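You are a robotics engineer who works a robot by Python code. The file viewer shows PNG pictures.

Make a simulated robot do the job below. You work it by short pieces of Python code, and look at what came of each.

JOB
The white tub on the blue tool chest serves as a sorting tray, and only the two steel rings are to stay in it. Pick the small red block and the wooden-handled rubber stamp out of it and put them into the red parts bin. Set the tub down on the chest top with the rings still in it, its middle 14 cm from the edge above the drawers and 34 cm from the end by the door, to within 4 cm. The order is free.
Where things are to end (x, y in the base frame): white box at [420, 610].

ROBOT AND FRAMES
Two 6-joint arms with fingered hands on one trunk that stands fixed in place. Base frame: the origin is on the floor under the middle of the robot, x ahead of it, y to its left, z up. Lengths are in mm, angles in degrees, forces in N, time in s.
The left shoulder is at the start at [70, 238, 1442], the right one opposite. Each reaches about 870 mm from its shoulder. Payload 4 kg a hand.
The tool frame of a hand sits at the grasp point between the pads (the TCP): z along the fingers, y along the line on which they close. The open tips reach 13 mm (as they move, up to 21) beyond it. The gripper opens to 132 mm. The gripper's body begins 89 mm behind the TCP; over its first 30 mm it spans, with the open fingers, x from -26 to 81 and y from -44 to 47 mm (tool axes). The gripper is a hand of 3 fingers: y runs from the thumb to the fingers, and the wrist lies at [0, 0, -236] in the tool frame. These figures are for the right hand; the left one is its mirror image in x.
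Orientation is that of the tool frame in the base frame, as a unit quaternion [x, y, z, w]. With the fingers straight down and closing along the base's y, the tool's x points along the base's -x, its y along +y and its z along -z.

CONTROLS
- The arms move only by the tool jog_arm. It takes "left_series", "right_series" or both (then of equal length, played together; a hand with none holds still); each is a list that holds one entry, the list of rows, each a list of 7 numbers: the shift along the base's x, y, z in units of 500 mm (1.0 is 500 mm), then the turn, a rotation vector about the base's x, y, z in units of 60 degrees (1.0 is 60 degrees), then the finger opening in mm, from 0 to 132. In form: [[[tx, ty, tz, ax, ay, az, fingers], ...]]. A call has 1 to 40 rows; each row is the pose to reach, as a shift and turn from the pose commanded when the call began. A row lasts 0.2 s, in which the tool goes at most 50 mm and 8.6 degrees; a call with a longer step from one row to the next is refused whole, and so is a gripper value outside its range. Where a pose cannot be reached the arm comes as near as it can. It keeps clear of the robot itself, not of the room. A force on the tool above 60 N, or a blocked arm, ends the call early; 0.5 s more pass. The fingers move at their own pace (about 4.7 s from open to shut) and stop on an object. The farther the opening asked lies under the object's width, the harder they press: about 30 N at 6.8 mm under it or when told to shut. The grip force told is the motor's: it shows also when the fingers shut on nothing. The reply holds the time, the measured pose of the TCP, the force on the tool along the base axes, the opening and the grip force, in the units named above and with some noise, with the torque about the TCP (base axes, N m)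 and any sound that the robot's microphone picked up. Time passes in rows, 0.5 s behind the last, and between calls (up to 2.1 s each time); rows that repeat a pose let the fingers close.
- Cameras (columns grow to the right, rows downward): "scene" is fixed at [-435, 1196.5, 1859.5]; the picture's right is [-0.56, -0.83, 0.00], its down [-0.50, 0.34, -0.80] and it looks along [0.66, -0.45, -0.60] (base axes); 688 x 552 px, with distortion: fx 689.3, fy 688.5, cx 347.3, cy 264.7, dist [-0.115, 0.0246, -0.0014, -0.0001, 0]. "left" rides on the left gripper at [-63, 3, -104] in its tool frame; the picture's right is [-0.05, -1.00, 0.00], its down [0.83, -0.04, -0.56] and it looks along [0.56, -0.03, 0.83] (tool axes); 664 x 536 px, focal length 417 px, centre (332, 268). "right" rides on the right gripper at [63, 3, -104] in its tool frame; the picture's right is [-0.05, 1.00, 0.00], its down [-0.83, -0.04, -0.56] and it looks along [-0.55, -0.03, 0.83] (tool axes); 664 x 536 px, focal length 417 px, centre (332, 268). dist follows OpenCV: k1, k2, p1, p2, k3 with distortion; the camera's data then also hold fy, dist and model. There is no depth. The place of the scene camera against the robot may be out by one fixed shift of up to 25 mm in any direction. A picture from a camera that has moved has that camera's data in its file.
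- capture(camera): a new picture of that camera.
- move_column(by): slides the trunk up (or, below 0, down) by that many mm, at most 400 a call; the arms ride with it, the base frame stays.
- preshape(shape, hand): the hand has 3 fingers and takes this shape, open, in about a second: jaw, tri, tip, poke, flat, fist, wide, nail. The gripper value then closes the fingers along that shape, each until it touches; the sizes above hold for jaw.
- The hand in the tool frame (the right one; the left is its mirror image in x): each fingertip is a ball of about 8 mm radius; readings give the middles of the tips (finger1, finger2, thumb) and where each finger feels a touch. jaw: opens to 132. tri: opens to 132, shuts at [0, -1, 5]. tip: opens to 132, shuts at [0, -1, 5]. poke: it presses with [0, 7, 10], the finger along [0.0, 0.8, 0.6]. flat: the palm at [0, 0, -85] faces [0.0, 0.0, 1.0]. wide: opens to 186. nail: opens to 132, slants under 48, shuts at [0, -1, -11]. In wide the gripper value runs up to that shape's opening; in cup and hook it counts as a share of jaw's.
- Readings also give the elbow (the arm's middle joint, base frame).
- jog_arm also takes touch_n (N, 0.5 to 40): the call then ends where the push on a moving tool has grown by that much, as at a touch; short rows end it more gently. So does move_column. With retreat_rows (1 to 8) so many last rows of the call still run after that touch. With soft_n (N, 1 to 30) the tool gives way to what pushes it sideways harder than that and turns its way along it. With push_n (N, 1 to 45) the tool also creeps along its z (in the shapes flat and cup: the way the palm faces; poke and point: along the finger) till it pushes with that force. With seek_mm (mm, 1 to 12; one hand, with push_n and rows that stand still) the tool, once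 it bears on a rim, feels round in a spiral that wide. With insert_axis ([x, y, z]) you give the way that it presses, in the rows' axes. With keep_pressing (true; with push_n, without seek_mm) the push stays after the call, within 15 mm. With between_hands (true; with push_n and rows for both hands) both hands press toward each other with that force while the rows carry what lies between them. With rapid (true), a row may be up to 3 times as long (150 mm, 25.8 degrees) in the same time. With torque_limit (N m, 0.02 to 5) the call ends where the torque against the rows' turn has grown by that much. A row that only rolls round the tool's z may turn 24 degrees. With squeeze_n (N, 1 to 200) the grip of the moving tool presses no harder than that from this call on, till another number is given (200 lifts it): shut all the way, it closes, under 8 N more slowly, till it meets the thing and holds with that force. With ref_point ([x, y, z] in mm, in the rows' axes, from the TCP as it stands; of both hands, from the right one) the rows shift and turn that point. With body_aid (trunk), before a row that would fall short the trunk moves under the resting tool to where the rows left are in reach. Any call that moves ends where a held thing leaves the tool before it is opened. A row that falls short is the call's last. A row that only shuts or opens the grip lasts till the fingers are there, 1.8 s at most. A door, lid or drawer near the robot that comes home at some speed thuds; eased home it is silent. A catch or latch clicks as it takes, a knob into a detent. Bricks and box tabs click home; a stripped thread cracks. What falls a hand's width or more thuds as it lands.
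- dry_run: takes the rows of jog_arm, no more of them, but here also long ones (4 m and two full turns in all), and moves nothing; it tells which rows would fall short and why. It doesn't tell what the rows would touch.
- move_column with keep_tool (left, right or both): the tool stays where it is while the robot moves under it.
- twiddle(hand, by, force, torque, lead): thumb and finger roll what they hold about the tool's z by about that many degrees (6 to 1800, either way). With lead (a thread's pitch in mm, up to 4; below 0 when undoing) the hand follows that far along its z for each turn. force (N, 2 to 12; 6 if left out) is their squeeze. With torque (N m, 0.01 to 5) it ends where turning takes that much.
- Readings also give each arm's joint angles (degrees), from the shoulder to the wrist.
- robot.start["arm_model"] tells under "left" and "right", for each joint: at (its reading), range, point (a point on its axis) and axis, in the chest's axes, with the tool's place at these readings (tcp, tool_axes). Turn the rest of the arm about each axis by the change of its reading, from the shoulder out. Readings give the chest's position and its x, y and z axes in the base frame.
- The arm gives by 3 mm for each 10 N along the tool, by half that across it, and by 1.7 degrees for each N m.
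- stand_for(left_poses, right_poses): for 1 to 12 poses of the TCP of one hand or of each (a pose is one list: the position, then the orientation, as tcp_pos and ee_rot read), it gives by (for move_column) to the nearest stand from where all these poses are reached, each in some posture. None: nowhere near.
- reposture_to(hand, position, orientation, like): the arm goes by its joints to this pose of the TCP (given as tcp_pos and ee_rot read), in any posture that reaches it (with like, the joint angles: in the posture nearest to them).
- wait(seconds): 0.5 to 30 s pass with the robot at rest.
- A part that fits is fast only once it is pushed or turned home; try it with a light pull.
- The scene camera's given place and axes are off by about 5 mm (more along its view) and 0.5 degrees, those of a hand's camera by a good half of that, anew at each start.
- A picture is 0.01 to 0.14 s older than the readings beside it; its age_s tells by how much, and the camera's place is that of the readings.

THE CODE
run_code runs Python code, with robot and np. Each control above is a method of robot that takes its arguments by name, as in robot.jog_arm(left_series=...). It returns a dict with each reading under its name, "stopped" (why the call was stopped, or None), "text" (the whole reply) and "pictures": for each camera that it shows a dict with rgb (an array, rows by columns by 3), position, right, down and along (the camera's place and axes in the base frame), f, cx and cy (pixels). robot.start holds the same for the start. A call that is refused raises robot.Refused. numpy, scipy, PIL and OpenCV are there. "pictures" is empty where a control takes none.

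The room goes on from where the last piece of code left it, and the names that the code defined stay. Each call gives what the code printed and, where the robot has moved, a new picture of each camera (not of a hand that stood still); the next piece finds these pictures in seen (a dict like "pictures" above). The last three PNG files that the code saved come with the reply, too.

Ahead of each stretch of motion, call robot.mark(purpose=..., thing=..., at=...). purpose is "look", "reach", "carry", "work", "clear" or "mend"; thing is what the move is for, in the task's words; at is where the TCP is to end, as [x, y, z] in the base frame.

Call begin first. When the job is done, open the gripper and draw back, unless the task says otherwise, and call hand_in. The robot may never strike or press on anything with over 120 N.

Request:
begin()

```text
The code runs in /workdir/runs/start0.
time: 0.0
left_tcp_pos: [367.7, 389.1, 1331.6]
left_ee_rot: [0.0, 1.0, 0.0, -0.001]
left_ft_force: [0.0, 0.3, 0.1]
left_wrist_torque: [-0.01, -0.04, -0.01]
left_grip_width: 131.9
left_finger_force: 0.0
left_shape: jaw
left_fingertips: [[-12.0, 74.7, 5.2], [12.0, 74.9, 4.8], [0.5, -75.0, 4.0]]
left_joint angles: [8.9, 118.3, 0.0, 123.5, -61.4, 82.5, -60.7]
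left_elbow: [78.6, 521.1, 1594.7]
right_tcp_pos: [656.7, -236.0, 1160.8]
right_ee_rot: [0.0, 1.0, 0.0, -0.001]
right_ft_force: [-0.7, 1.2, -0.2]
right_wrist_torque: [-0.03, 0.01, 0.0]
right_grip_width: 132.1
right_finger_force: 0.1
right_shape: jaw
right_fingertips: [[12.0, 73.8, 5.0], [-12.2, 74.0, 5.0], [-0.4, -74.9, 3.3]]
right_joint angles: [56.8, 0.0, 0.0, 58.2, 0.0, -114.9, -90.0]
right_elbow: [355.8, -239.9, 1292.3]
trunk travel left (down, up): [-888.0, 52.0]
chest position: [2.5, 2.1, 1442.0]
chest axes: [[1.0, 0.0, -0.0027], [0.0, 1.0, -0.0009], [0.0027, 0.0009, 1.0]]
at 0 s; pictures: scene, right, left
```

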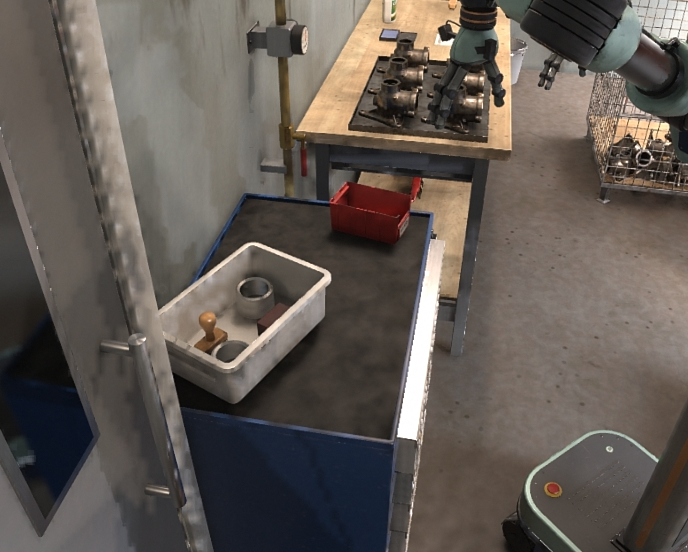

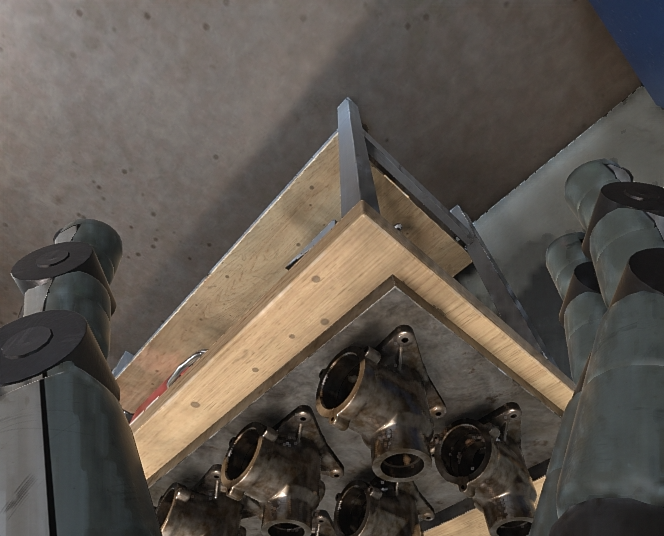

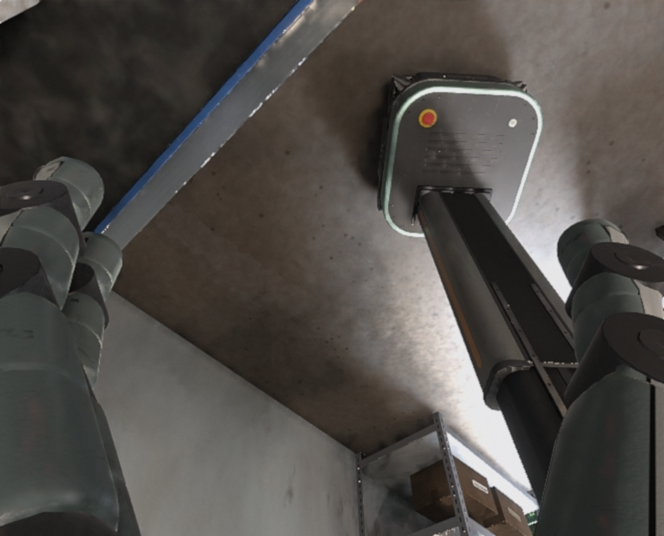

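```python
import numpy as np, cv2
from PIL import Image
S=robot.start
print(S.keys())
for k,v in S['pictures'].items():
    print(k,{a:(b if a!='rgb' else b.shape) for a,b in v.items()})
print(S['arm_model'])
im=S['pictures']['scene']['rgb']
def crop(im,x0,y0,x1,y1,s,name):
    c=cv2.resize(np.ascontiguousarray(im[y0:y1,x0:x1]),None,fx=s,fy=s,interpolation=cv2.INTER_CUBIC)
    Image.fromarray(c).save(name)
crop(im,140,220,350,420,5,'a.png')
crop(im,300,160,460,270,6,'b.png')
crop(im,120,150,480,480,3,'c.png')
```

```text
dict_keys(['stopped', 'text', 'time', 'left_tcp_pos', 'left_ee_rot', 'left_ft_force', 'left_wrist_torque', 'left_grip_width', 'left_finger_force', 'left_shape', 'left_fingertips', 'left_joint angles', 'left_elbow', 'right_tcp_pos', 'right_ee_rot', 'right_ft_force', 'right_wrist_torque', 'right_grip_width', 'right_finger_force', 'right_shape', 'right_fingertips', 'right_joint angles', 'right_elbow', 'trunk travel left (down, up)', 'chest position', 'chest axes', 'pictures', 'arm_model'])
scene {'position': array([-435. , 1196.5, 1859.5]), 'right': array([-0.5591, -0.8291,  0.    ]), 'down': array([-0.5009,  0.3378, -0.7968]), 'along': array([ 0.6606, -0.4455, -0.6042]), 'f': 689.3, 'cx': 347.3, 'cy': 264.7, 'fy': 688.5, 'dist': array([-1.15e-01,  2.46e-02, -1.40e-03, -1.00e-04,  0.00e+00]), 'model': 'radial', 'age_s': 0.034, 'rgb': (552, 688, 3)}
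right {'position': array([ 594.2, -233.2, 1263.4]), 'right': array([ 0.0516,  0.9986, -0.0014]), 'down': array([ 0.8316, -0.0423,  0.5538]), 'along': array([ 0.553 , -0.0297, -0.8327]), 'f': 417.3, 'cx': 332.0, 'cy': 268.0, 'age_s': 0.05, 'rgb': (536, 664, 3)}
left {'position': array([ 429. ,  393.6, 1435.3]), 'right': array([ 5.180e-02, -9.987e-01,  9.000e-04]), 'down': array([-0.829 , -0.0425,  0.5575]), 'along': array([-0.5567, -0.0296, -0.8301]), 'f': 417.3, 'cx': 332.0, 'cy': 268.0, 'age_s': 0.049, 'rgb': (536, 664, 3)}
{'left': {'at': [8.86, 118.27, 0.0, 123.48, -61.42, 82.47, -60.66], 'range': [[-66.0, 170.0], [-23.0, 147.0], [0.0, 0.0], [2.0, 144.0], [-164.0, 164.0], [-115.0, 115.0], [-172.0, 172.0]], 'point': [[66.2, 166.6, 0.8], [66.2, 236.4, 0.8], [59.0, 321.0, 45.9], [71.9, 518.5, 155.7], [173.7, 491.5, 157.1], [359.2, 387.3, 129.7], [359.4, 387.3, 74.7]], 'axis': [[0.0, -1.0, -0.0009], [0.9876, -0.0001, 0.1567], [0.0, 0.0, 0.0], [0.138, 0.4745, -0.8694], [-0.8647, 0.4857, 0.1278], [0.49, 0.8717, 0.0032], [-0.0045, -0.0011, 1.0]], 'slides': [False, False, False, False, False, False, False], 'tcp': [360.2, 387.5, -106.6], 'tool_axes': [[-1.0, 0.0001, -0.0045], [0.0001, 1.0, 0.0011], [0.0045, 0.0011, -1.0]]}, 'right': {'at': [56.84, 0.01, 0.0, 58.19, 0.0, -114.94, -89.99], 'range': [[-66.0, 170.0], [-23.0, 147.0], [0.0, 0.0], [2.0, 144.0], [-164.0, 164.0], [-115.0, 115.0], [-172.0, 172.0]], 'point': [[66.2, -169.2, 0.5], [66.2, -239.0, 0.4], [146.8, -238.9, -52.0], [351.3, -238.9, -149.1], [455.4, -238.9, -133.3], [649.5, -239.0, -42.0], [649.7, -239.0, -97.0]], 'axis': [[0.0, -1.0, -0.0009], [-0.5448, 0.0008, -0.8386], [0.0, 0.0, 0.0], [-0.0001, -1.0, -0.0008], [0.905, -0.0005, 0.4255], [-0.0001, -1.0, -0.0009], [0.0042, 0.0009, -1.0]], 'slides': [False, False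, False, False, False, False, False], 'tcp': [650.5, -238.8, -278.3], 'tool_axes': [[-1.0, 0.0002, -0.0042], [0.0002, 1.0, 0.0009], [0.0042, 0.0009, -1.0]]}}
at 0 s; pictures: a.png, b.png, c.png
```

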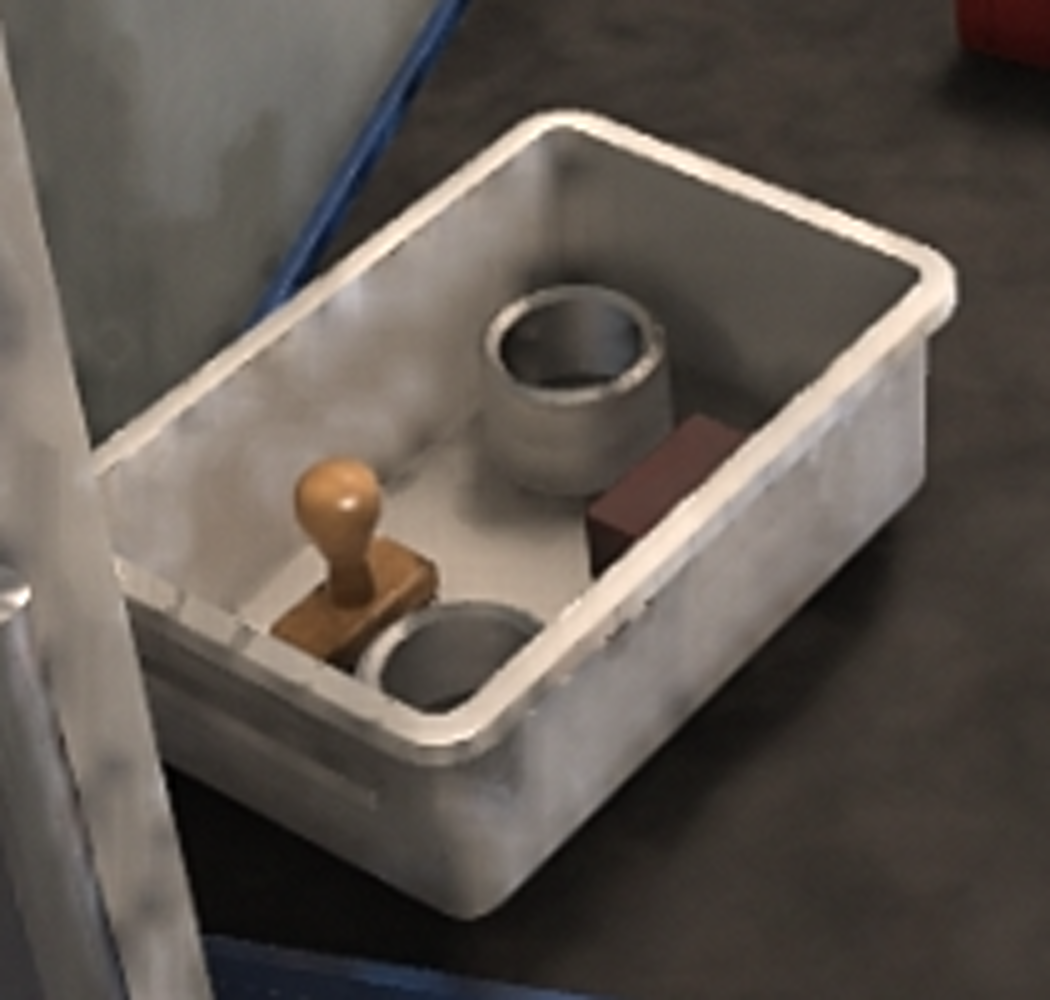

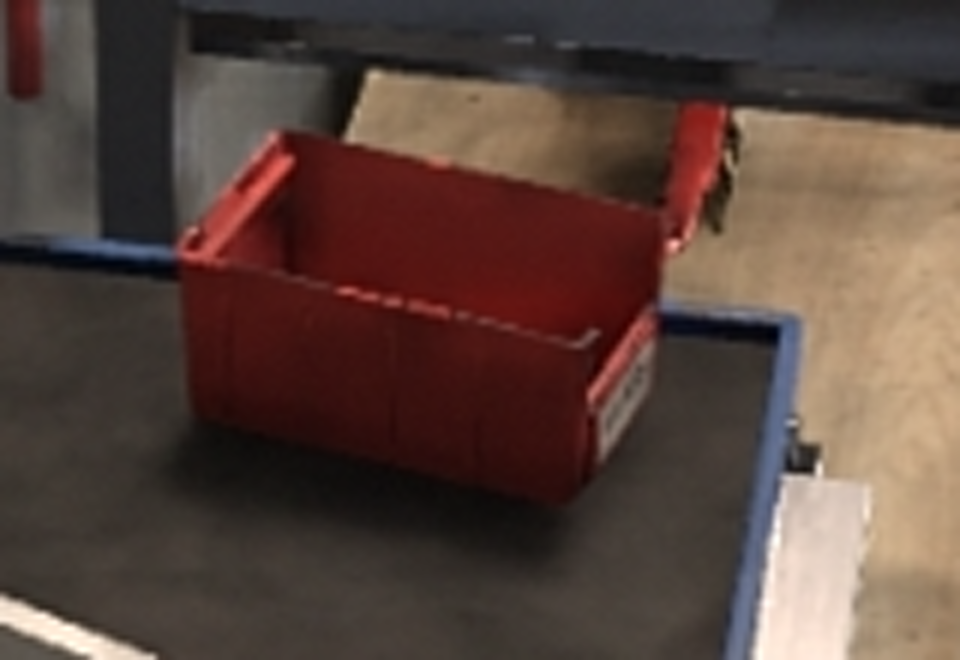

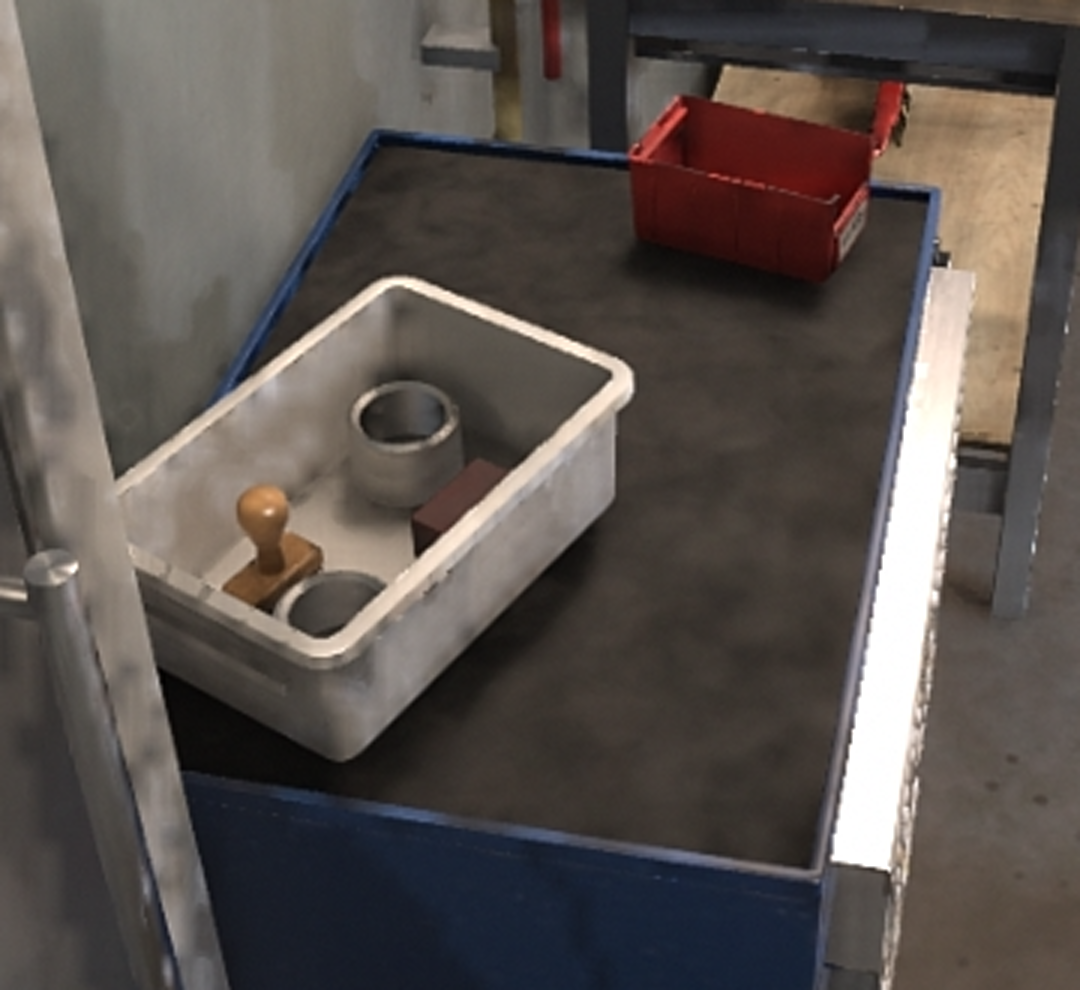

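```python
def ray(c,u,v):
    fx=c['f'];fy=c.get('fy',fx)
    if 'dist' in c:
        K=np.array([[fx,0,c['cx']],[0,fy,c['cy']],[0,0,1]])
        x,y=cv2.undistortPoints(np.array([[[u,v]]],float),K,np.array(c['dist']))[0,0]
    else:
        x=(u-c['cx'])/fx;y=(v-c['cy'])/fy
    d=np.array(c['along'])+x*np.array(c['right'])+y*np.array(c['down'])
    return np.array(c['position'],float),d/np.linalg.norm(d)
def onz(c,u,v,z):
    o,d=ray(c,u,v);return o+d*(z-o[2])/d[2]
def proj(c,p):
    q=np.array(p,float)-c['position']
    z=q@c['along'];x=q@c['right']/z;y=q@c['down']/z
    if 'dist' in c:
        k1,k2,p1,p2,k3=c['dist'];r=x*x+y*y;s=1+k1*r+k2*r*r+k3*r**3
        x,y=x*s+2*p1*x*y+p2*(r+2*x*x),y*s+p1*(r+2*y*y)+2*p2*x*y
    return np.array([c['cx']+c['f']*x,c['cy']+c.get('fy',c['f'])*y])
def tri(obs):
    A=np.zeros((3,3));b=np.zeros(3);R=[]
    for c,u,v in obs:
        o,d=ray(c,u,v);M=np.eye(3)-np.outer(d,d);A+=M;b+=M@o;R.append((o,M))
    p=np.linalg.solve(A,b)
    return p,[round(float(np.linalg.norm(M@(p-o))),1) for o,M in R]
np.set_printoptions(precision=1,suppress=True)
sc=S['pictures']['scene'];L0=S['pictures']['left'];R0=S['pictures']['right']
for z in [800,850,900,950,1000,1050]:
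    a=onz(sc,120+820/3,150+873/3,z);b=onz(sc,120+935/3,150+190/3,z);c=onz(sc,120+375/3,150+131/3,z)
    l1=onz(L0,101,230,z);l2=onz(L0,305,2,z)
    e=(b-a)/np.linalg.norm(b-a);n=np.array([-e[1],e[0],0])
    print(z,a,b,c,np.linalg.norm(b-a),np.linalg.norm(c-b),(l1-a)@n,(l2-a)@n, 'goal',(np.array([420,610,z])-a)@e,(np.array([420,610,z])-a)@n)
crop(L0['rgb'],0,0,380,300,3,'a.png')
```

```text
800 [210.4 655.  800. ] [789.5  82.9 800. ] [1180.8  471.6  800. ] 814.0110995223688 551.5306389317016 -20.289874129582554 -20.53602279980403 goal 180.74101842038252 115.32153634837015
850 [179.9 680.5 850. ] [731.7 135.5 850. ] [1104.5  505.8  850. ] 775.5962293231066 525.5027654568692 -18.012739200296792 -18.239515237886344 goal 220.36805480451764 118.54434800062921
900 [149.5 706.1 900. ] [673.9 188.  900. ] [1028.3  540.   900. ] 737.1813591238442 499.47489198203647 -15.735604271011237 -15.943007675968897 goal 259.9950911886529 121.76715965288804
950 [119.  731.6 950. ] [616.1 240.6 950. ] [952.  574.2 950. ] 698.7664889245816 473.44701850720406 -13.458469341725527 -13.646500114051257 goal 299.6221275727879 124.98997130514705
1000 [  88.5  757.2 1000. ] [ 558.3  293.1 1000. ] [ 875.8  608.4 1000. ] 660.3516187253194 447.4191450323715 -11.181334412439893 -11.349992552133717 goal 339.249163956923 128.21278295740595
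1050 [  58.1  782.8 1050. ] [ 500.6  345.7 1050. ] [ 799.5  642.6 1050. ] 621.9367485260572 421.3912715575389 -8.904199483154391 -9.053484990216141 goal 378.87620034105817 131.4355946096649
at 0 s; pictures: a.png
```

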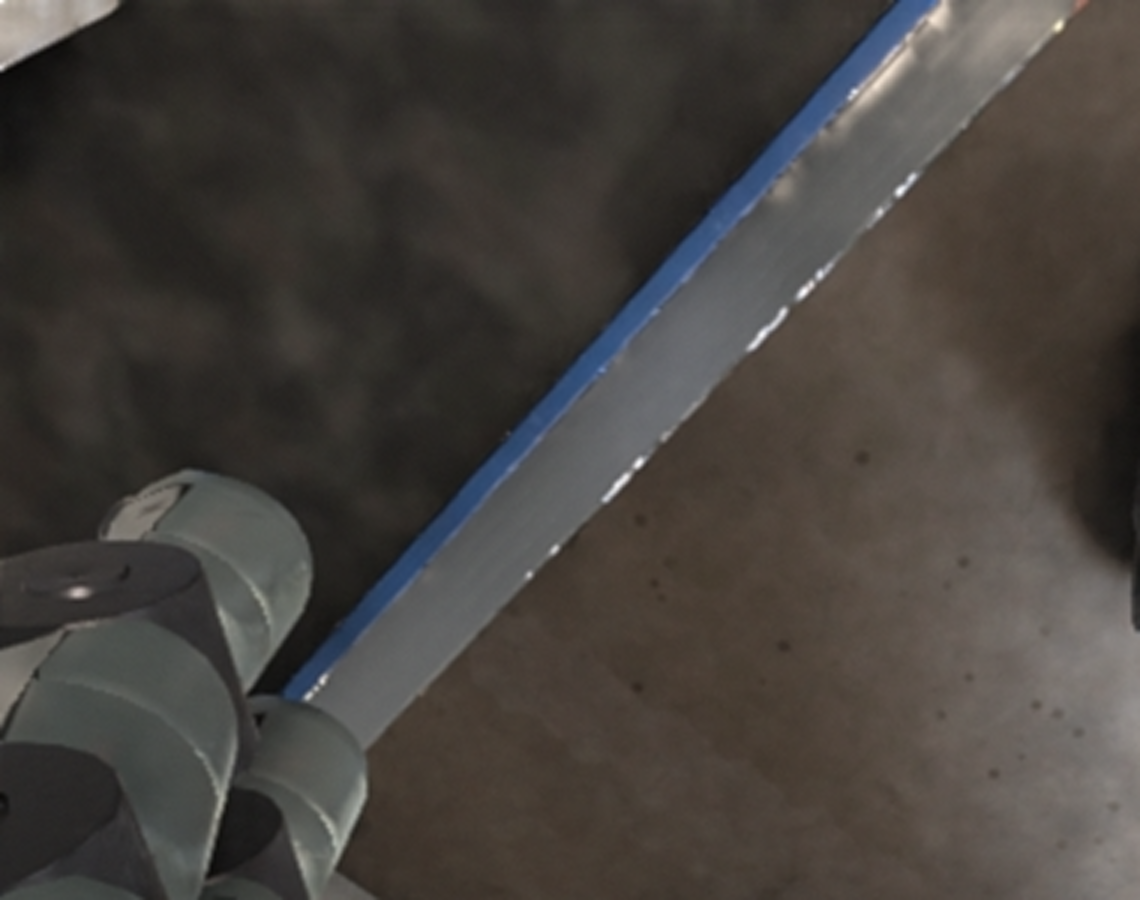

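```python
A=lambda x,y:(140+x/5-0.4,220+y/5-0.4)
B=lambda x,y:(300+x/6-0.42,160+y/6-0.42)
Z=990
print('tub bottom near',onz(sc,*A(470,918),Z),'right',onz(sc,*A(925,482),Z))
for z in [1070,1080,1090,1100]:
    print(z,[onz(sc,*A(*p),z) for p in [(560,100),(975,265),(450,755),(92,455),(115,558)]])
print('bin bottom',onz(sc,*B(195,420),Z),onz(sc,*B(565,505),Z))
for z in [1055,1065,1075]:
    print(z,[onz(sc,*B(*p),z) for p in [(180,252),(275,132),(665,210),(587,347)]])
for z in [1020,1030,1040,1050]:
    print('block',z,[onz(sc,*A(*p),z) for p in [(588,512),(697,414),(745,432),(635,537)]])
    print('ring',onz(sc,*A(575,342),z),onz(sc,*A(487,342),z),onz(sc,*A(663,342),z),onz(sc,*A(458,668),z))
print('stamp base',[onz(sc,*A(*p),1015) for p in [(272,632),(385,538),(435,562),(325,657),(352,595)]])
for z in [1050,1060,1070,1080]:print(z,onz(sc,*A(338,498),z))
```

```text
tub bottom near [305.1 925.1 990. ] right [405.7 681.6 990. ]
1070 [array([ 603.8,  726.4, 1070. ]), array([ 421.2,  647.7, 1070. ]), array([ 301.9,  924.5, 1070. ]), array([ 503.2,  965. , 1070. ]), array([ 448.2,  978.6, 1070. ])]
1080 [array([ 590.6,  732.3, 1080. ]), array([ 410.3,  654.7, 1080. ]), array([ 292.5,  927.9, 1080. ]), array([ 491.3,  968. , 1080. ]), array([ 437. ,  981.4, 1080. ])]
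1090 [array([ 577.4,  738.3, 1090. ]), array([ 399.5,  661.6, 1090. ]), array([ 283.2,  931.4, 1090. ]), array([ 479.4,  970.9, 1090. ]), array([ 425.8,  984.1, 1090. ])]
1100 [array([ 564.3,  744.2, 1100. ]), array([ 388.7,  668.6, 1100. ]), array([ 273.9,  934.8, 1100. ]), array([ 467.5,  973.8, 1100. ]), array([ 414.7,  986.9, 1100. ])]
bin bottom [642.7 510.8 990. ] [521.8 429.3 990. ]
1055 [array([ 657.,  507., 1055.]), array([ 709.7,  429.8, 1055. ]), array([ 581. ,  341.1, 1055. ]), array([ 523.1,  421.8, 1055. ])]
1065 [array([ 643.5,  515.6, 1065. ]), array([ 695.5,  439.3, 1065. ]), array([ 568.4,  351.7, 1065. ]), array([ 511.2,  431.5, 1065. ])]
1075 [array([ 629.9,  524.2, 1075. ]), array([ 681.3,  448.8, 1075. ]), array([ 555.8,  362.3, 1075. ]), array([ 499.3,  441.1, 1075. ])]
block 1020 [array([ 431.2,  810.3, 1020. ]), array([ 457.2,  749.9, 1020. ]), array([ 438.1,  740.1, 1020. ]), array([ 409.8,  802.5, 1020. ])]
ring [ 521.1  767.9 1020. ] [ 540.2  796.3 1020. ] [ 502.1  739.6 1020. ] [ 384.6  886.2 1020. ]
block 1030 [array([ 420.9,  814.9, 1030. ]), array([ 446.6,  755.2, 1030. ]), array([ 427.7,  745.5, 1030. ]), array([ 399.7,  807.2, 1030. ])]
ring [ 509.8  773.  1030. ] [ 528.6  801.1 1030. ] [ 491.  745. 1030.] [ 374.9  889.9 1030. ]
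block 1040 [array([ 410.6,  819.5, 1040. ]), array([ 436. ,  760.5, 1040. ]), array([ 417.3,  751. , 1040. ]), array([ 389.6,  811.9, 1040. ])]
ring [ 498.4  778.1 1040. ] [ 517.   805.8 1040. ] [ 479.8  750.4 1040. ] [ 365.1  893.6 1040. ]
block 1050 [array([ 400.2,  824.1, 1050. ]), array([ 425.3,  765.9, 1050. ]), array([ 406.9,  756.4, 1050. ]), array([ 379.6,  816.6, 1050. ])]
ring [ 487.   783.2 1050. ] [ 505.4  810.6 1050. ] [ 468.6  755.9 1050. ] [ 355.4  897.3 1050. ]
stamp base [array([ 442.3,  931.4, 1015. ]), array([ 465. ,  876.4, 1015. ]), array([ 443.2,  866.9, 1015. ]), array([ 420.3,  921. , 1015. ]), array([ 444. ,  899.4, 1015. ])]
1050 [ 456.1  894.5 1050. ]
1060 [ 445.1  898.2 1060. ]
1070 [ 434.1  901.9 1070. ]
1080 [ 423.1  905.7 1080. ]
at 0 s; pictures: none, as the robot has not moved
```

```python
from scipy.spatial.transform import Rotation as Rot, Slerp
from scipy.optimize import least_squares
M=S['arm_model']['left']
CA=np.array(S['chest axes']).T
def fk(q,chest=None):
    chest=np.array(S['chest position'] if chest is None else chest,float)
    R=np.eye(3);t=np.zeros(3);pts=[]
    for i in range(7):
        p=np.array(M['point'][i]);a=np.array(M['axis'][i])
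        pts.append(chest+CA@(R@p+t))
        if np.linalg.norm(a)<.5: continue
        Ri=Rot.from_rotvec(a/np.linalg.norm(a)*np.radians(q[i]-M['at'][i])).as_matrix()
        t=R@(p-Ri@p)+t;R=R@Ri
    return chest+CA@(R@np.array(M['tcp'])+t),CA@R@np.array(M['tool_axes']).T,pts
idx=[0,1,3,4,5,6];rng=np.array(M['range'])[idx]
def ik(p,R,q0,chest=None):
    def f(x):
        q=np.zeros(7);q[idx]=x;pp,RR,_=fk(q,chest)
        return np.r_[pp-p,200*Rot.from_matrix(RR@R.T).as_rotvec()]
    r=least_squares(f,np.clip(np.array(q0)[idx],rng[:,0]+.01,rng[:,1]-.01),bounds=(rng[:,0],rng[:,1]),max_nfev=60)
    q=np.zeros(7);q[idx]=r.x;return q,np.linalg.norm(r.fun)
def allik(p,R,chest=None,n=20):
    out=[];rs=np.random.RandomState(0)
    for i in range(n):
        q0=np.zeros(7);q0[idx]=rs.uniform(rng[:,0],rng[:,1]);q,e=ik(np.array(p,float),R,q0,chest)
        if e<2 and not any(np.abs(q-o).max()<3 for o in out): out.append(q)
    return out
RD=np.diag([-1.,1,-1])
def ori(yaw,tx=0,ty=0):
    return Rot.from_euler('z',yaw,degrees=True).as_matrix()@RD@Rot.from_euler('xy',[tx,ty],degrees=True).as_matrix()
def pose(p,R): return list(map(float,p))+list(map(float,Rot.from_matrix(R).as_quat()))
for dz in [0,-100]:
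  ch=np.array(S['chest position'])+[0,0,dz]
  for yaw in [-67.4,112.6]:
    for p,y in [((348,795,1055),yaw),((353,542,1055),yaw+22.7)]:
        print(dz,p,y,[(q,fk(q,ch)[2][3]) for q in allik(p,ori(y),ch,12)])
for yaw in [-67.4,112.6]:
    print(robot.stand_for(left_poses=[pose((348,795,1055),ori(yaw)),pose((353,542,1055),ori(yaw+22.7))])['text'])
```

```text
0 (348, 795, 1055) -67.4 [(array([ 50.8,  60.7,   0. ,  10.8,  34. , -80.6, -37.6]), array([ 209. ,  518. , 1366.4]))]
0 (353, 542, 1055) -44.7 []
0 (348, 795, 1055) 112.6 [(array([ 50.7,  60.7,   0. ,  10.8,  34. , -80.6, 142.4]), array([ 209. ,  518. , 1366.4])), (array([  50.8,   60.7,    0. ,   10.7, -146. ,   80.5,  -37.6]), array([ 209. ,  518.1, 1366.4]))]
0 (353, 542, 1055) 135.29999999999998 []
-100 (348, 795, 1055) -67.4 [(array([ 38.8,  68.9,   0. ,  34.9,  47.1, -97.4, -27.9]), array([ 164.3,  537.5, 1271.2])), (array([-59.6, 111.1,   0. ,  34.8, 149.9, -69.9, -32. ]), array([ 183.5,  537.4, 1375.2]))]
-100 (353, 542, 1055) -44.7 []
-100 (348, 795, 1055) 112.6 [(array([ 38.8,  68.9,   0. ,  34.9,  47.1, -97.3, 152.1]), array([ 164.4,  537.5, 1271.2])), (array([  38.9,   68.9,    0. ,   34.8, -132.9,   97.3,  -28. ]), array([ 164.5,  537.5, 1271.2])), (array([-59.6, 111.1,   0. ,  34.8, 149.9, -69.9, 148. ]), array([ 183.5,  537.4, 1375.1]))]
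-100 (353, 542, 1055) 135.29999999999998 []
by: None
by: None
at 0 s; pictures: scene
```

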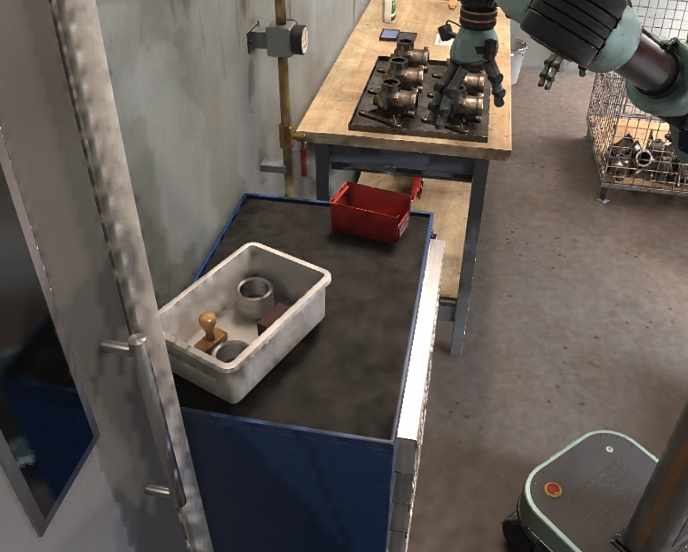

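```python
import time
# fast closed-form-ish IK: position of wrist by joints 0,1,3; wrist angles by least squares without limits
def ik_free(p,R,q0,chest=None):
    def f(x):
        q=np.zeros(7);q[idx]=x;pp,RR,_=fk(q,chest)
        return np.r_[pp-p,200*Rot.from_matrix(RR@R.T).as_rotvec()]
    r=least_squares(f,np.array(q0,float)[idx],max_nfev=40,method='trf')
    q=np.zeros(7);q[idx]=r.x;return q,round(float(np.linalg.norm(r.fun)),1)
t=time.time()
qU=[-30,115,0,90,-80,90,-60];qD=[30,35,0,90,30,-110,-40]
for dz in [50,0,-100,-200]:
  ch=np.array(S['chest position'])+[0,0,dz]
  for nm,p,y in [('grasp',(348,795,1055),-67),('mid',(350,680,1075),-56),('set',(353,542,1055),-45),('stamp',(375,665,1055),-45),('block',(435,575,1010),-45),('bin',(605,435,1020),-45)]:
      a=ik_free(np.array(p,float),ori(y),qU,ch);b=ik_free(np.array(p,float),ori(y),qD,ch)
      print(dz,nm,a,b)
print(time.time()-t)
```

```text
50 grasp (array([  43.7,   58.5,    0. ,   10.7, -140.7,   73.8, -216.7]), 10.4) (array([ 43.7,  58.5,   0. ,  10.8,  39.3, -73.8, -36.7]), 10.3)
50 mid (array([ -51.4,  103.6,    0. ,   70.5,  -56.7,   46.6, -172.6]), 0.0) (array([-14.2,  76.5,   0. ,  70.5,  82. , -72.1,  14.1]), 0.0)
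50 set (array([ -41.2,   96.8,    0. ,   98.1,  -90.4,   48.3, -124.2]), 0.0) (array([-29.4,  83.3,   0. ,  98.1,  78.8, -61.9,  54.2]), 0.0)
50 stamp (array([  -0.9,   65.3,    0. ,   67.4, -112.7,   79.9, -155.8]), 0.0) (array([ -1. ,  65.3,   0. ,  67.4,  67.4, -79.9,  24.3]), 0.0)
50 block (array([ -78.1,  132.4,    0. ,   70.1,  -18.1,   29.2, -166. ]), 0.0) (array([ 10.3,  47.6,   0. ,  70.1,  46.7, -86.7,  30.5]), 0.0)
50 bin (array([ -92.8,  160.2,    0. ,   40. ,    1.3,   47.4, -155.6]), 0.0) (array([ 45.2,  19.7,   0. ,  40.1,  13.8, -87.1,  30. ]), 0.0)
0 grasp (array([  50.8,   60.7,    0. ,   10.7, -146. ,   80.5, -217.2]), 1.3) (array([ 50.8,  60.7,   0. ,  10.8,  34. , -80.6, -37.2]), 1.2)
0 mid (array([ -24.6,   90. ,    0. ,   72. ,  -81.8,   68.4, -165.7]), 7.7) (array([-24.6,  90. ,   0. ,  72. ,  98.2, -68.3,  14.3]), 7.7)
0 set (array([ -26.9,   90. ,    0. ,   98.8,  -94. ,   66.9, -125.3]), 16.6) (array([-26.9,  90. ,   0. ,  98.8,  86. , -66.9,  54.7]), 16.6)
0 stamp (array([  -7.3,   75.4,    0. ,   73.1, -101.9,   78.8, -151.6]), 0.0) (array([-45.2, 104.6,   0. ,  73.2, 118.8, -51.1,  23.9]), 0.0)
0 block (array([ -65.4,  126.8,    0. ,   77.1,  -36.7,   33.8, -153.8]), 0.0) (array([  9.1,  53.2,   0. ,  77.1,  52.3, -91.3,  34.7]), 0.0)
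0 bin (array([ -82.6,  158.8,    0. ,   50.5,   -3.7,   46.5, -153.5]), 0.0) (array([ 44.2,  21.2,   0. ,  50.5,  15.1, -96.5,  31.7]), 0.0)
-100 grasp (array([ -59.7,  111.1,    0. ,   34.8,  -30.1,   70. , -211.6]), 0.0) (array([-59.6, 111.1,   0. ,  34.8, 149.9, -69.9, -31.6]), 0.0)
-100 mid (array([  -6.1,   90. ,    0. ,   69.9,  -87.4,   89.4, -166.3]), 23.5) (array([ -6.1,  90. ,   0. ,  69.9,  92.6, -89.4,  13.8]), 23.5)
-100 set (array([  -9.6,   90. ,    0. ,   99.2,  -90.8,   88.7, -125.8]), 37.2) (array([ -9.6,  90. ,   0. ,  99.2,  89.2, -88.6,  54.3]), 37.2)
-100 stamp (array([  -9.3,   90. ,    0. ,   74.7,  -87.3,   83.5, -150.5]), 10.9) (array([ -9.3,  90. ,   0. ,  74.7,  92.7, -83.5,  29.5]), 11.0)
-100 block (array([ -40.1,  115.7,    0. ,   85.8,  -61.2,   51.9, -139.8]), 0.0) (array([ 10.6,  64.3,   0. ,  85.8,  63.7, -98.8,  41.2]), 0.0)
-100 bin (array([ -66.6,  156.8,    0. ,   61.3,  168.4,  -51. , -329.1]), 0.0) (array([  48.3,   23.2,    0. ,   61.3,   16.3, -111.2,   33.3]), 0.0)
-200 grasp (array([ -39.1,  111. ,    0. ,   35. ,  -47. ,   82.4, -207.5]), 0.0) (array([-39. , 111. ,   0. ,  35. , 133. , -82.4, -27.5]), 0.0)
-200 mid (array([  12.9,   90. ,    0. ,   70.4,  -94. ,  106.4, -166. ]), 20.0) (array([  12.9,   90. ,    0. ,   70.4,   86. , -106.4,   14. ]), 20.0)
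-200 set (array([   8.3,   90. ,    0. ,   99.2,  -87.9,  106.3, -125.5]), 37.9) (array([   8.3,   90. ,    0. ,   99.2,   92.2, -106.3,   54.5]), 37.9)
-200 stamp (array([   8.7,   90. ,    0. ,   74.7,  -92.1,  100.9, -150.4]), 11.2) (array([   8.7,   90. ,    0. ,   74.7,   87.9, -100.9,   29.6]), 11.2)
-200 block (array([ -19.3,  110.3,    0. ,   88.5,  -69.2,   71.2, -136.5]), 0.0) (array([  20.5,   69.7,    0. ,   88.5,   69.2, -110. ,   43.5]), 0.0)
-200 bin (array([ -54.5,  156.2,    0. ,   63.9,  -15.7,   60.2, -146.8]), 0.0) (array([  57.5,   23.8,    0. ,   63.9,   15. , -122.8,   32.8]), 0.0)
1.0535662174224854
at 0 s; pictures: none, as the robot has not moved
```

```python
qE=[30,60,0,40,-130,85,-20]
for nm,p,y,ty in [('hover',(360,790,1230),112.6,-15),('hover',(355,792,1200),112.6,-15),('h2',(348,795,1120),112.6,-15),('grasp',(348,795,1030),112.6,-15),('mid',(350,730,1055),118,-15),('mid',(350,670,1055),124,-15),('mid',(350,600,1055),130,-15),('set',(353,542,1055),135,-15),('set',(353,542,1030),135,-15),('up',(353,542,1120),135,-15),('up',(353,542,1120),135,-22),('stamp',(375,665,1055),135,0),('stampup',(375,665,1180),135,0),('block',(435,575,1010),135,0),('blockup',(435,575,1130),135,0),('binup',(605,435,1130),135,0),('bin',(605,435,1020),135,0),('bin',(605,435,1020),122,0)]:
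    print(nm,p,ik_free(np.array(p,float),ori(y,0,ty),qE))
q1,_=ik_free(np.array((360,795,1215.)),ori(112.6,0,-15),qE)
q0=np.array(S['left_joint angles'])
for s in np.linspace(0,1,11):
    p,R,pts=fk(q0+(q1-q0)*s);print(round(s,1),p,np.round(R[:,2]*100),pts[3])
print(q1)
```

```text
hover (360, 790, 1230) (array([  30.6,   73.5,    0. ,   57.3, -135.4,  104. ,  -14.4]), 0.0)
hover (355, 792, 1200) (array([  22.6,   75.1,    0. ,   57.7, -129.4,   98.7,  -11.8]), 0.0)
h2 (348, 795, 1120) (array([  14.2,   71.7,    0. ,   54.8, -127.7,   88.7,  -10.6]), 0.0)
grasp (348, 795, 1030) (array([  19.2,   61.3,    0. ,   43.5, -138.2,   79.9,  -15.2]), 0.0)
mid (350, 730, 1055) (array([  -0.9,   70.6,    0. ,   68.5, -122.8,   84.4,    9.3]), 0.0)
mid (350, 670, 1055) (array([  -9.8,   74.8,    0. ,   81.9, -117.2,   85. ,   28. ]), 0.0)
mid (350, 600, 1055) (array([ -12. ,   74.2,    0. ,   94.2, -117.3,   89.8,   45.2]), 0.0)
set (353, 542, 1055) (array([  -7.1,   65.8,    0. ,  101.8, -123.6,  100.2,   55.1]), 0.0)
set (353, 542, 1030) (array([  -6.4,   60.6,    0. ,   99.4, -129. ,  100.2,   52.5]), 0.0)
up (353, 542, 1120) (array([ -16. ,   90. ,    0. ,  106.4, -101.6,   88. ,   63.1]), 0.1)
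up (353, 542, 1120) (array([   2.3,   64. ,    0. ,  105. , -127.4,  117.2,   54.6]), 0.0)
stamp (375, 665, 1055) (array([  -7.3,   75.4,    0. ,   73.1, -101.9,   78.8,   28.4]), 0.0)
stampup (375, 665, 1180) (array([ -4.8,  90. ,   0. ,  74.5, -88.5,  88.2,  29.4]), 12.8)
block (435, 575, 1010) (array([   9.1,   53.2,    0. ,   77.1, -127.7,   91.3,   34.7]), 0.0)
blockup (435, 575, 1130) (array([  11.7,   66.1,    0. ,   86.8, -114.5,  100.4,   42. ]), 0.0)
binup (605, 435, 1130) (array([  49. ,   23.4,    0. ,   61.9, -163.7,  112.5,   33.3]), 0.0)
bin (605, 435, 1020) (array([  44.2,   21.2,    0. ,   50.5, -164.9,   96.5,   31.6]), 0.0)
bin (605, 435, 1020) (array([  44.2,   21.2,    0. ,   50.5, -164.9,   96.5,   18.6]), 0.0)
0.0 [ 362.2  389.5 1334.3] [   0.    0. -100.] [  74.7  520.7 1597.2]
0.1 [ 399.8  436.2 1351.4] [ 12.   4. -99.] [  73.3  531.9 1574.7]
0.2 [ 427.3  487.5 1365.9] [ 21.   9. -97.] [  73.9  541.3 1551.6]
0.3 [ 444.6  541.5 1375.3] [ 26.  14. -95.] [  76.3  548.7 1528.1]
0.4 [ 451.9  596.  1377.2] [ 29.  20. -94.] [  80.6  554.1 1504.4]
0.5 [ 450.3  648.2 1370.3] [ 29.  24. -93.] [  86.7  557.6 1480.9]
0.6 [ 441.   695.6 1354. ] [ 25.  28. -93.] [  94.7  559.  1457.8]
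0.7 [ 425.7  735.7 1328.7] [ 19.  30. -93.] [ 104.5  558.3 1435.3]
0.8 [ 406.1  766.4 1295.7] [ 11.  30. -95.] [ 115.8  555.6 1413.8]
0.9 [ 383.7  786.4 1257. ] [  1.  28. -96.] [ 128.7  550.9 1393.3]
1.0 [ 360.  795. 1215.] [-10.  24. -97.] [ 142.9  544.2 1374.2]
[  30.2   72.5    0.    55.4 -136.2  102.   -15.2]
at 0 s; pictures: none, as the robot has not moved
```

```python
def show(r):
    print({k.replace('left_',''):v for k,v in r.items() if not k.startswith('right') and k not in('text','pictures','chest axes')})
robot.mark(purpose='reach',thing='white tub',at=[348,795,1030])
cp=np.array([355.,800,1215]);cR=ori(112.6,0,-15)
q1,_=ik_free(cp,cR,qE)
r=robot.reposture_to(hand='left',position=list(cp),orientation=pose(cp,cR)[3:],like=[float(x) for x in q1])
print(r['text'])
```

```text
time: 3.6
left_tcp_pos: [355.5, 799.1, 1215.3]
left_ee_rot: [0.825, -0.55, -0.109, -0.072]
left_ft_force: [-0.6, -0.3, 0.0]
left_wrist_torque: [0.0, 0.02, -0.04]
left_grip_width: 131.9
left_finger_force: 0.1
left_shape: jaw
left_fingertips: [[-12.0, 74.7, 5.2], [12.0, 74.9, 4.8], [0.5, -75.0, 4.0]]
left_joint angles: [26.3, 75.3, 0.0, 56.2, -131.6, 100.6, -14.3]
left_elbow: [133.6, 548.8, 1382.3]
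right_tcp_pos: [656.4, -236.0, 1161.1]
right_ee_rot: [0.0, 1.0, 0.0, -0.001]
right_ft_force: [-0.8, 0.6, 0.2]
right_wrist_torque: [-0.01, 0.02, 0.0]
right_grip_width: 132.1
right_finger_force: 0.0
right_shape: jaw
right_fingertips: [[12.0, 73.8, 5.0], [-12.2, 74.0, 5.0], [-0.4, -74.9, 3.3]]
right_joint angles: [56.8, 0.1, 0.0, 58.4, 0.0, -115.1, -90.0]
right_elbow: [355.8, -239.9, 1292.3]
trunk travel left (down, up): [-888.0, 52.0]
chest position: [3.9, 2.9, 1442.2]
chest axes: [[1.0, 0.0, -0.0026], [0.0, 1.0, -0.0015], [0.0026, 0.0015, 1.0]]
at 4 s; pictures: scene, left
```

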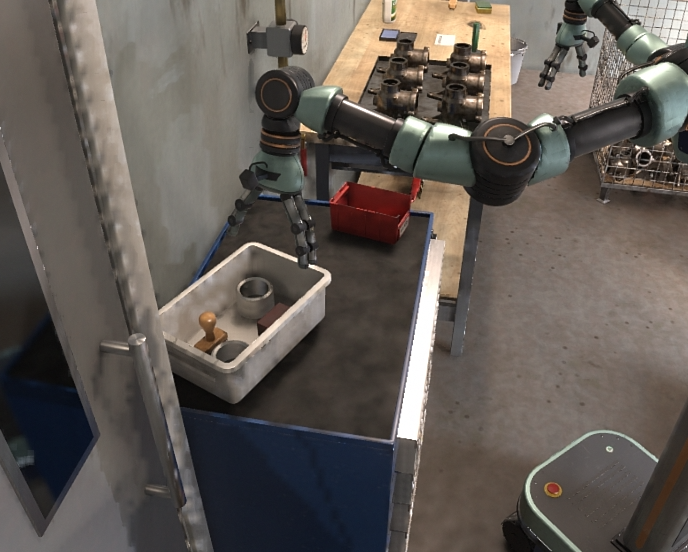

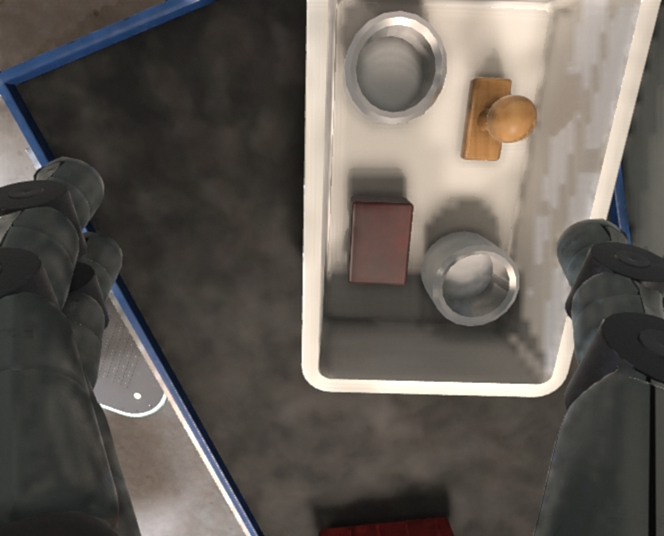

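```python
L1=seen['left'];S1=seen['scene']
crop(L1['rgb'],290,0,664,410,3,'a.png')
crop(S1['rgb'],210,120,340,280,7,'b.png')
print('corner',tri([(sc,120+820/3-.33,150+873/3-.33),(L1,1,79)]))
print('knob',tri([(sc,*A(338,498)),(L1,511,118.5)]))
print('ring1',tri([(sc,*A(575,342)),(L1,476,285)]))
print('ring2',tri([(sc,*A(458,668)),(L1,396,68)]))
print('block',tri([(sc,*A(588,512)),(L1,412,204)]),tri([(sc,*A(697,414)),(L1,405,284)]))
print('stampbase',tri([(sc,*A(435,562)),(L1,462,158)]),tri([(sc,*A(272,632)),(L1,511,79)]))
print('rim',tri([(sc,*A(940,272)),(L1,315,381)]),tri([(sc,*A(560,118)),(L1,553,386)]))
Rm=Rot.from_quat(r['left_ee_rot']).as_matrix()
for t in r['left_fingertips']:
    P=np.array(r['left_tcp_pos'])+Rm@t;print(P,(proj(S1,P)+.43-[210,120])*7,proj(L1,P))
```

```text
corner (array([100.3, 751.6, 982. ]), [3.3, 3.3])
knob (array([ 447.6,  890.8, 1051.6]), [7.0, 7.0])
ring1 (array([ 484.1,  781.5, 1051.2]), [2.8, 2.8])
ring2 (array([ 367.5,  887.1, 1033.7]), [5.5, 5.5])
block (array([ 419.6,  811.9, 1029.7]), [3.2, 3.2]) (array([ 442.8,  755. , 1033.2]), [1.9, 1.9])
stampbase (array([ 444.6,  859.5, 1008.8]), [6.7, 6.7]) (array([ 450.9,  923. , 1000.7]), [6.4, 6.4])
rim (array([ 401.6,  677.8, 1090.1]), [2.8, 2.8]) (array([ 524. ,  759.7, 1121.2]), [3.2, 3.2])
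[ 281.6  782.3 1213.5] [ 700.8 1089. ] [ 64.5 198.4]
[ 290.3  760.7 1207.6] [ 764.1 1056. ] [ 86.7 270.3]
[ 424.5  828.5 1211.2] [212.8 851.9] [577.  261.8]
at 4 s; pictures: a.png, b.png
```

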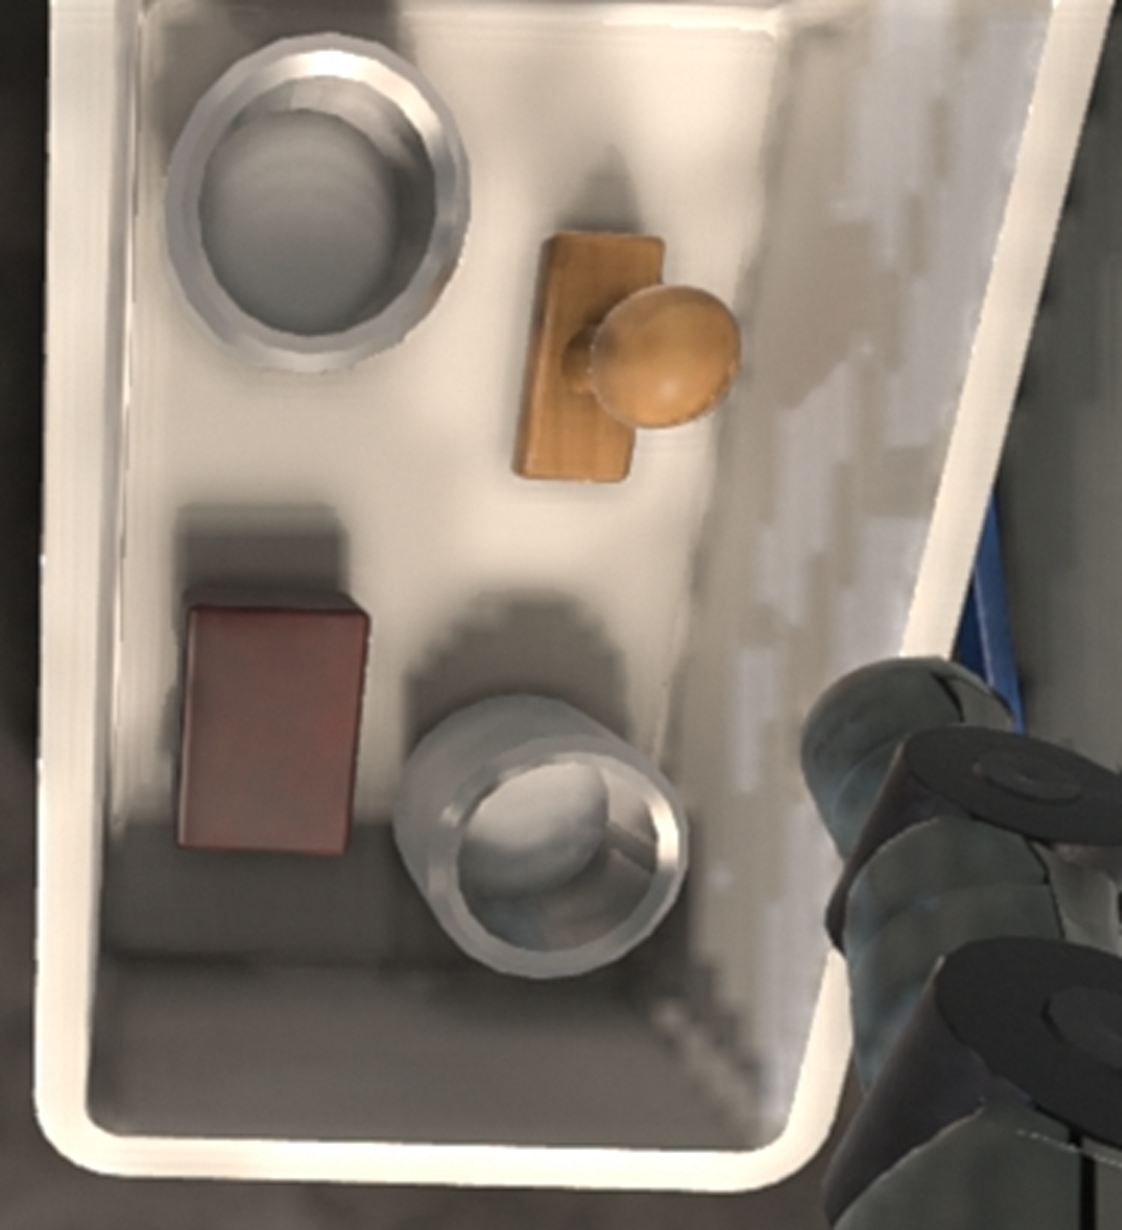

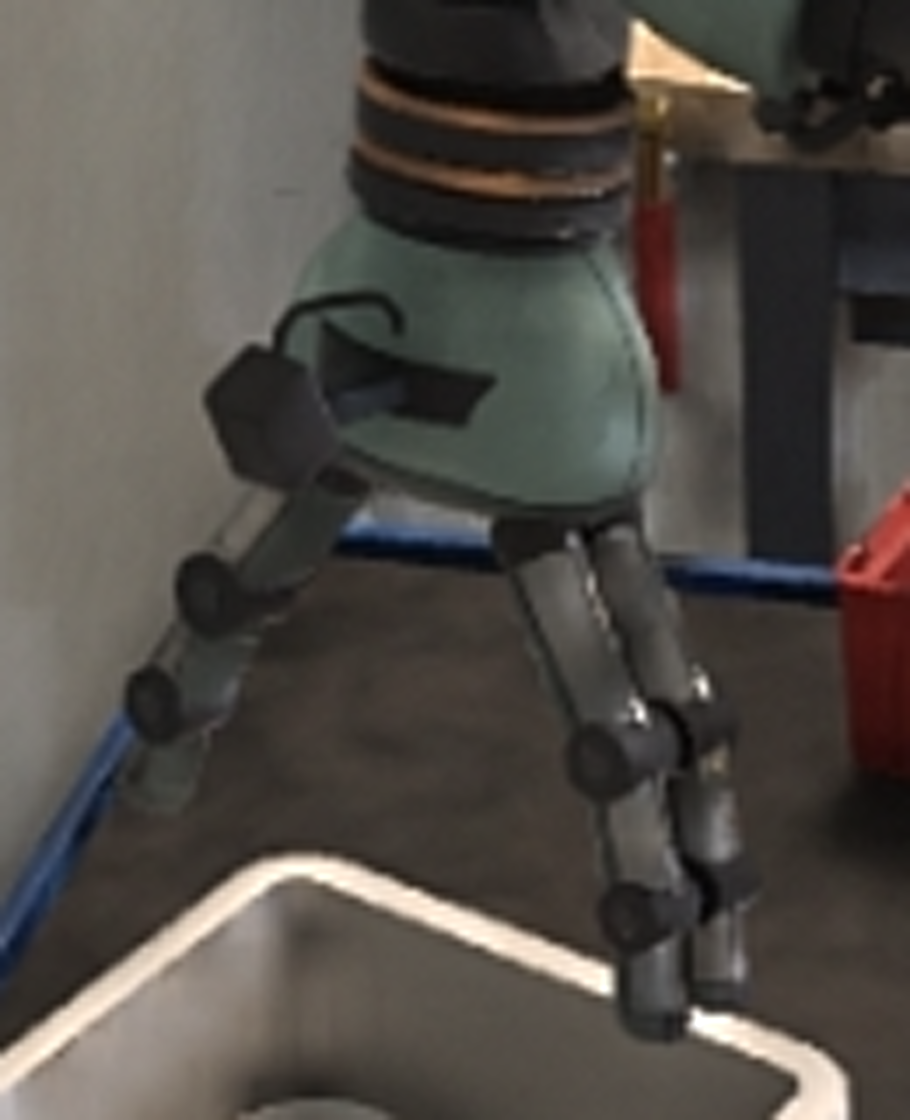

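```python
crop(sc['rgb'],410,40,580,140,6,'a.png')
for h in ['left','right']:
    Rm=Rot.from_quat(S[h+'_ee_rot']).as_matrix()
    for t in S[h+'_fingertips']:
        P=np.array(S[h+'_tcp_pos'])+Rm@t;print(h,P,(proj(sc,P)+.42-[410,40])*6)
crop(S1['rgb'],520,20,610,100,10,'b.png')
```

```text
left [ 379.7  463.8 1326.4] [153.  551.5]
left [ 355.7  464.  1326.8] [206.8 581.7]
left [ 367.2  314.1 1327.6] [557.  443.5]
right [ 644.7 -162.2 1155.8] [846.  326.6]
right [ 668.9 -162.  1155.8] [803.8 307.7]
right [ 657.1 -310.9 1157.5] [1050.3  243.9]
at 4 s; pictures: a.png, b.png
```

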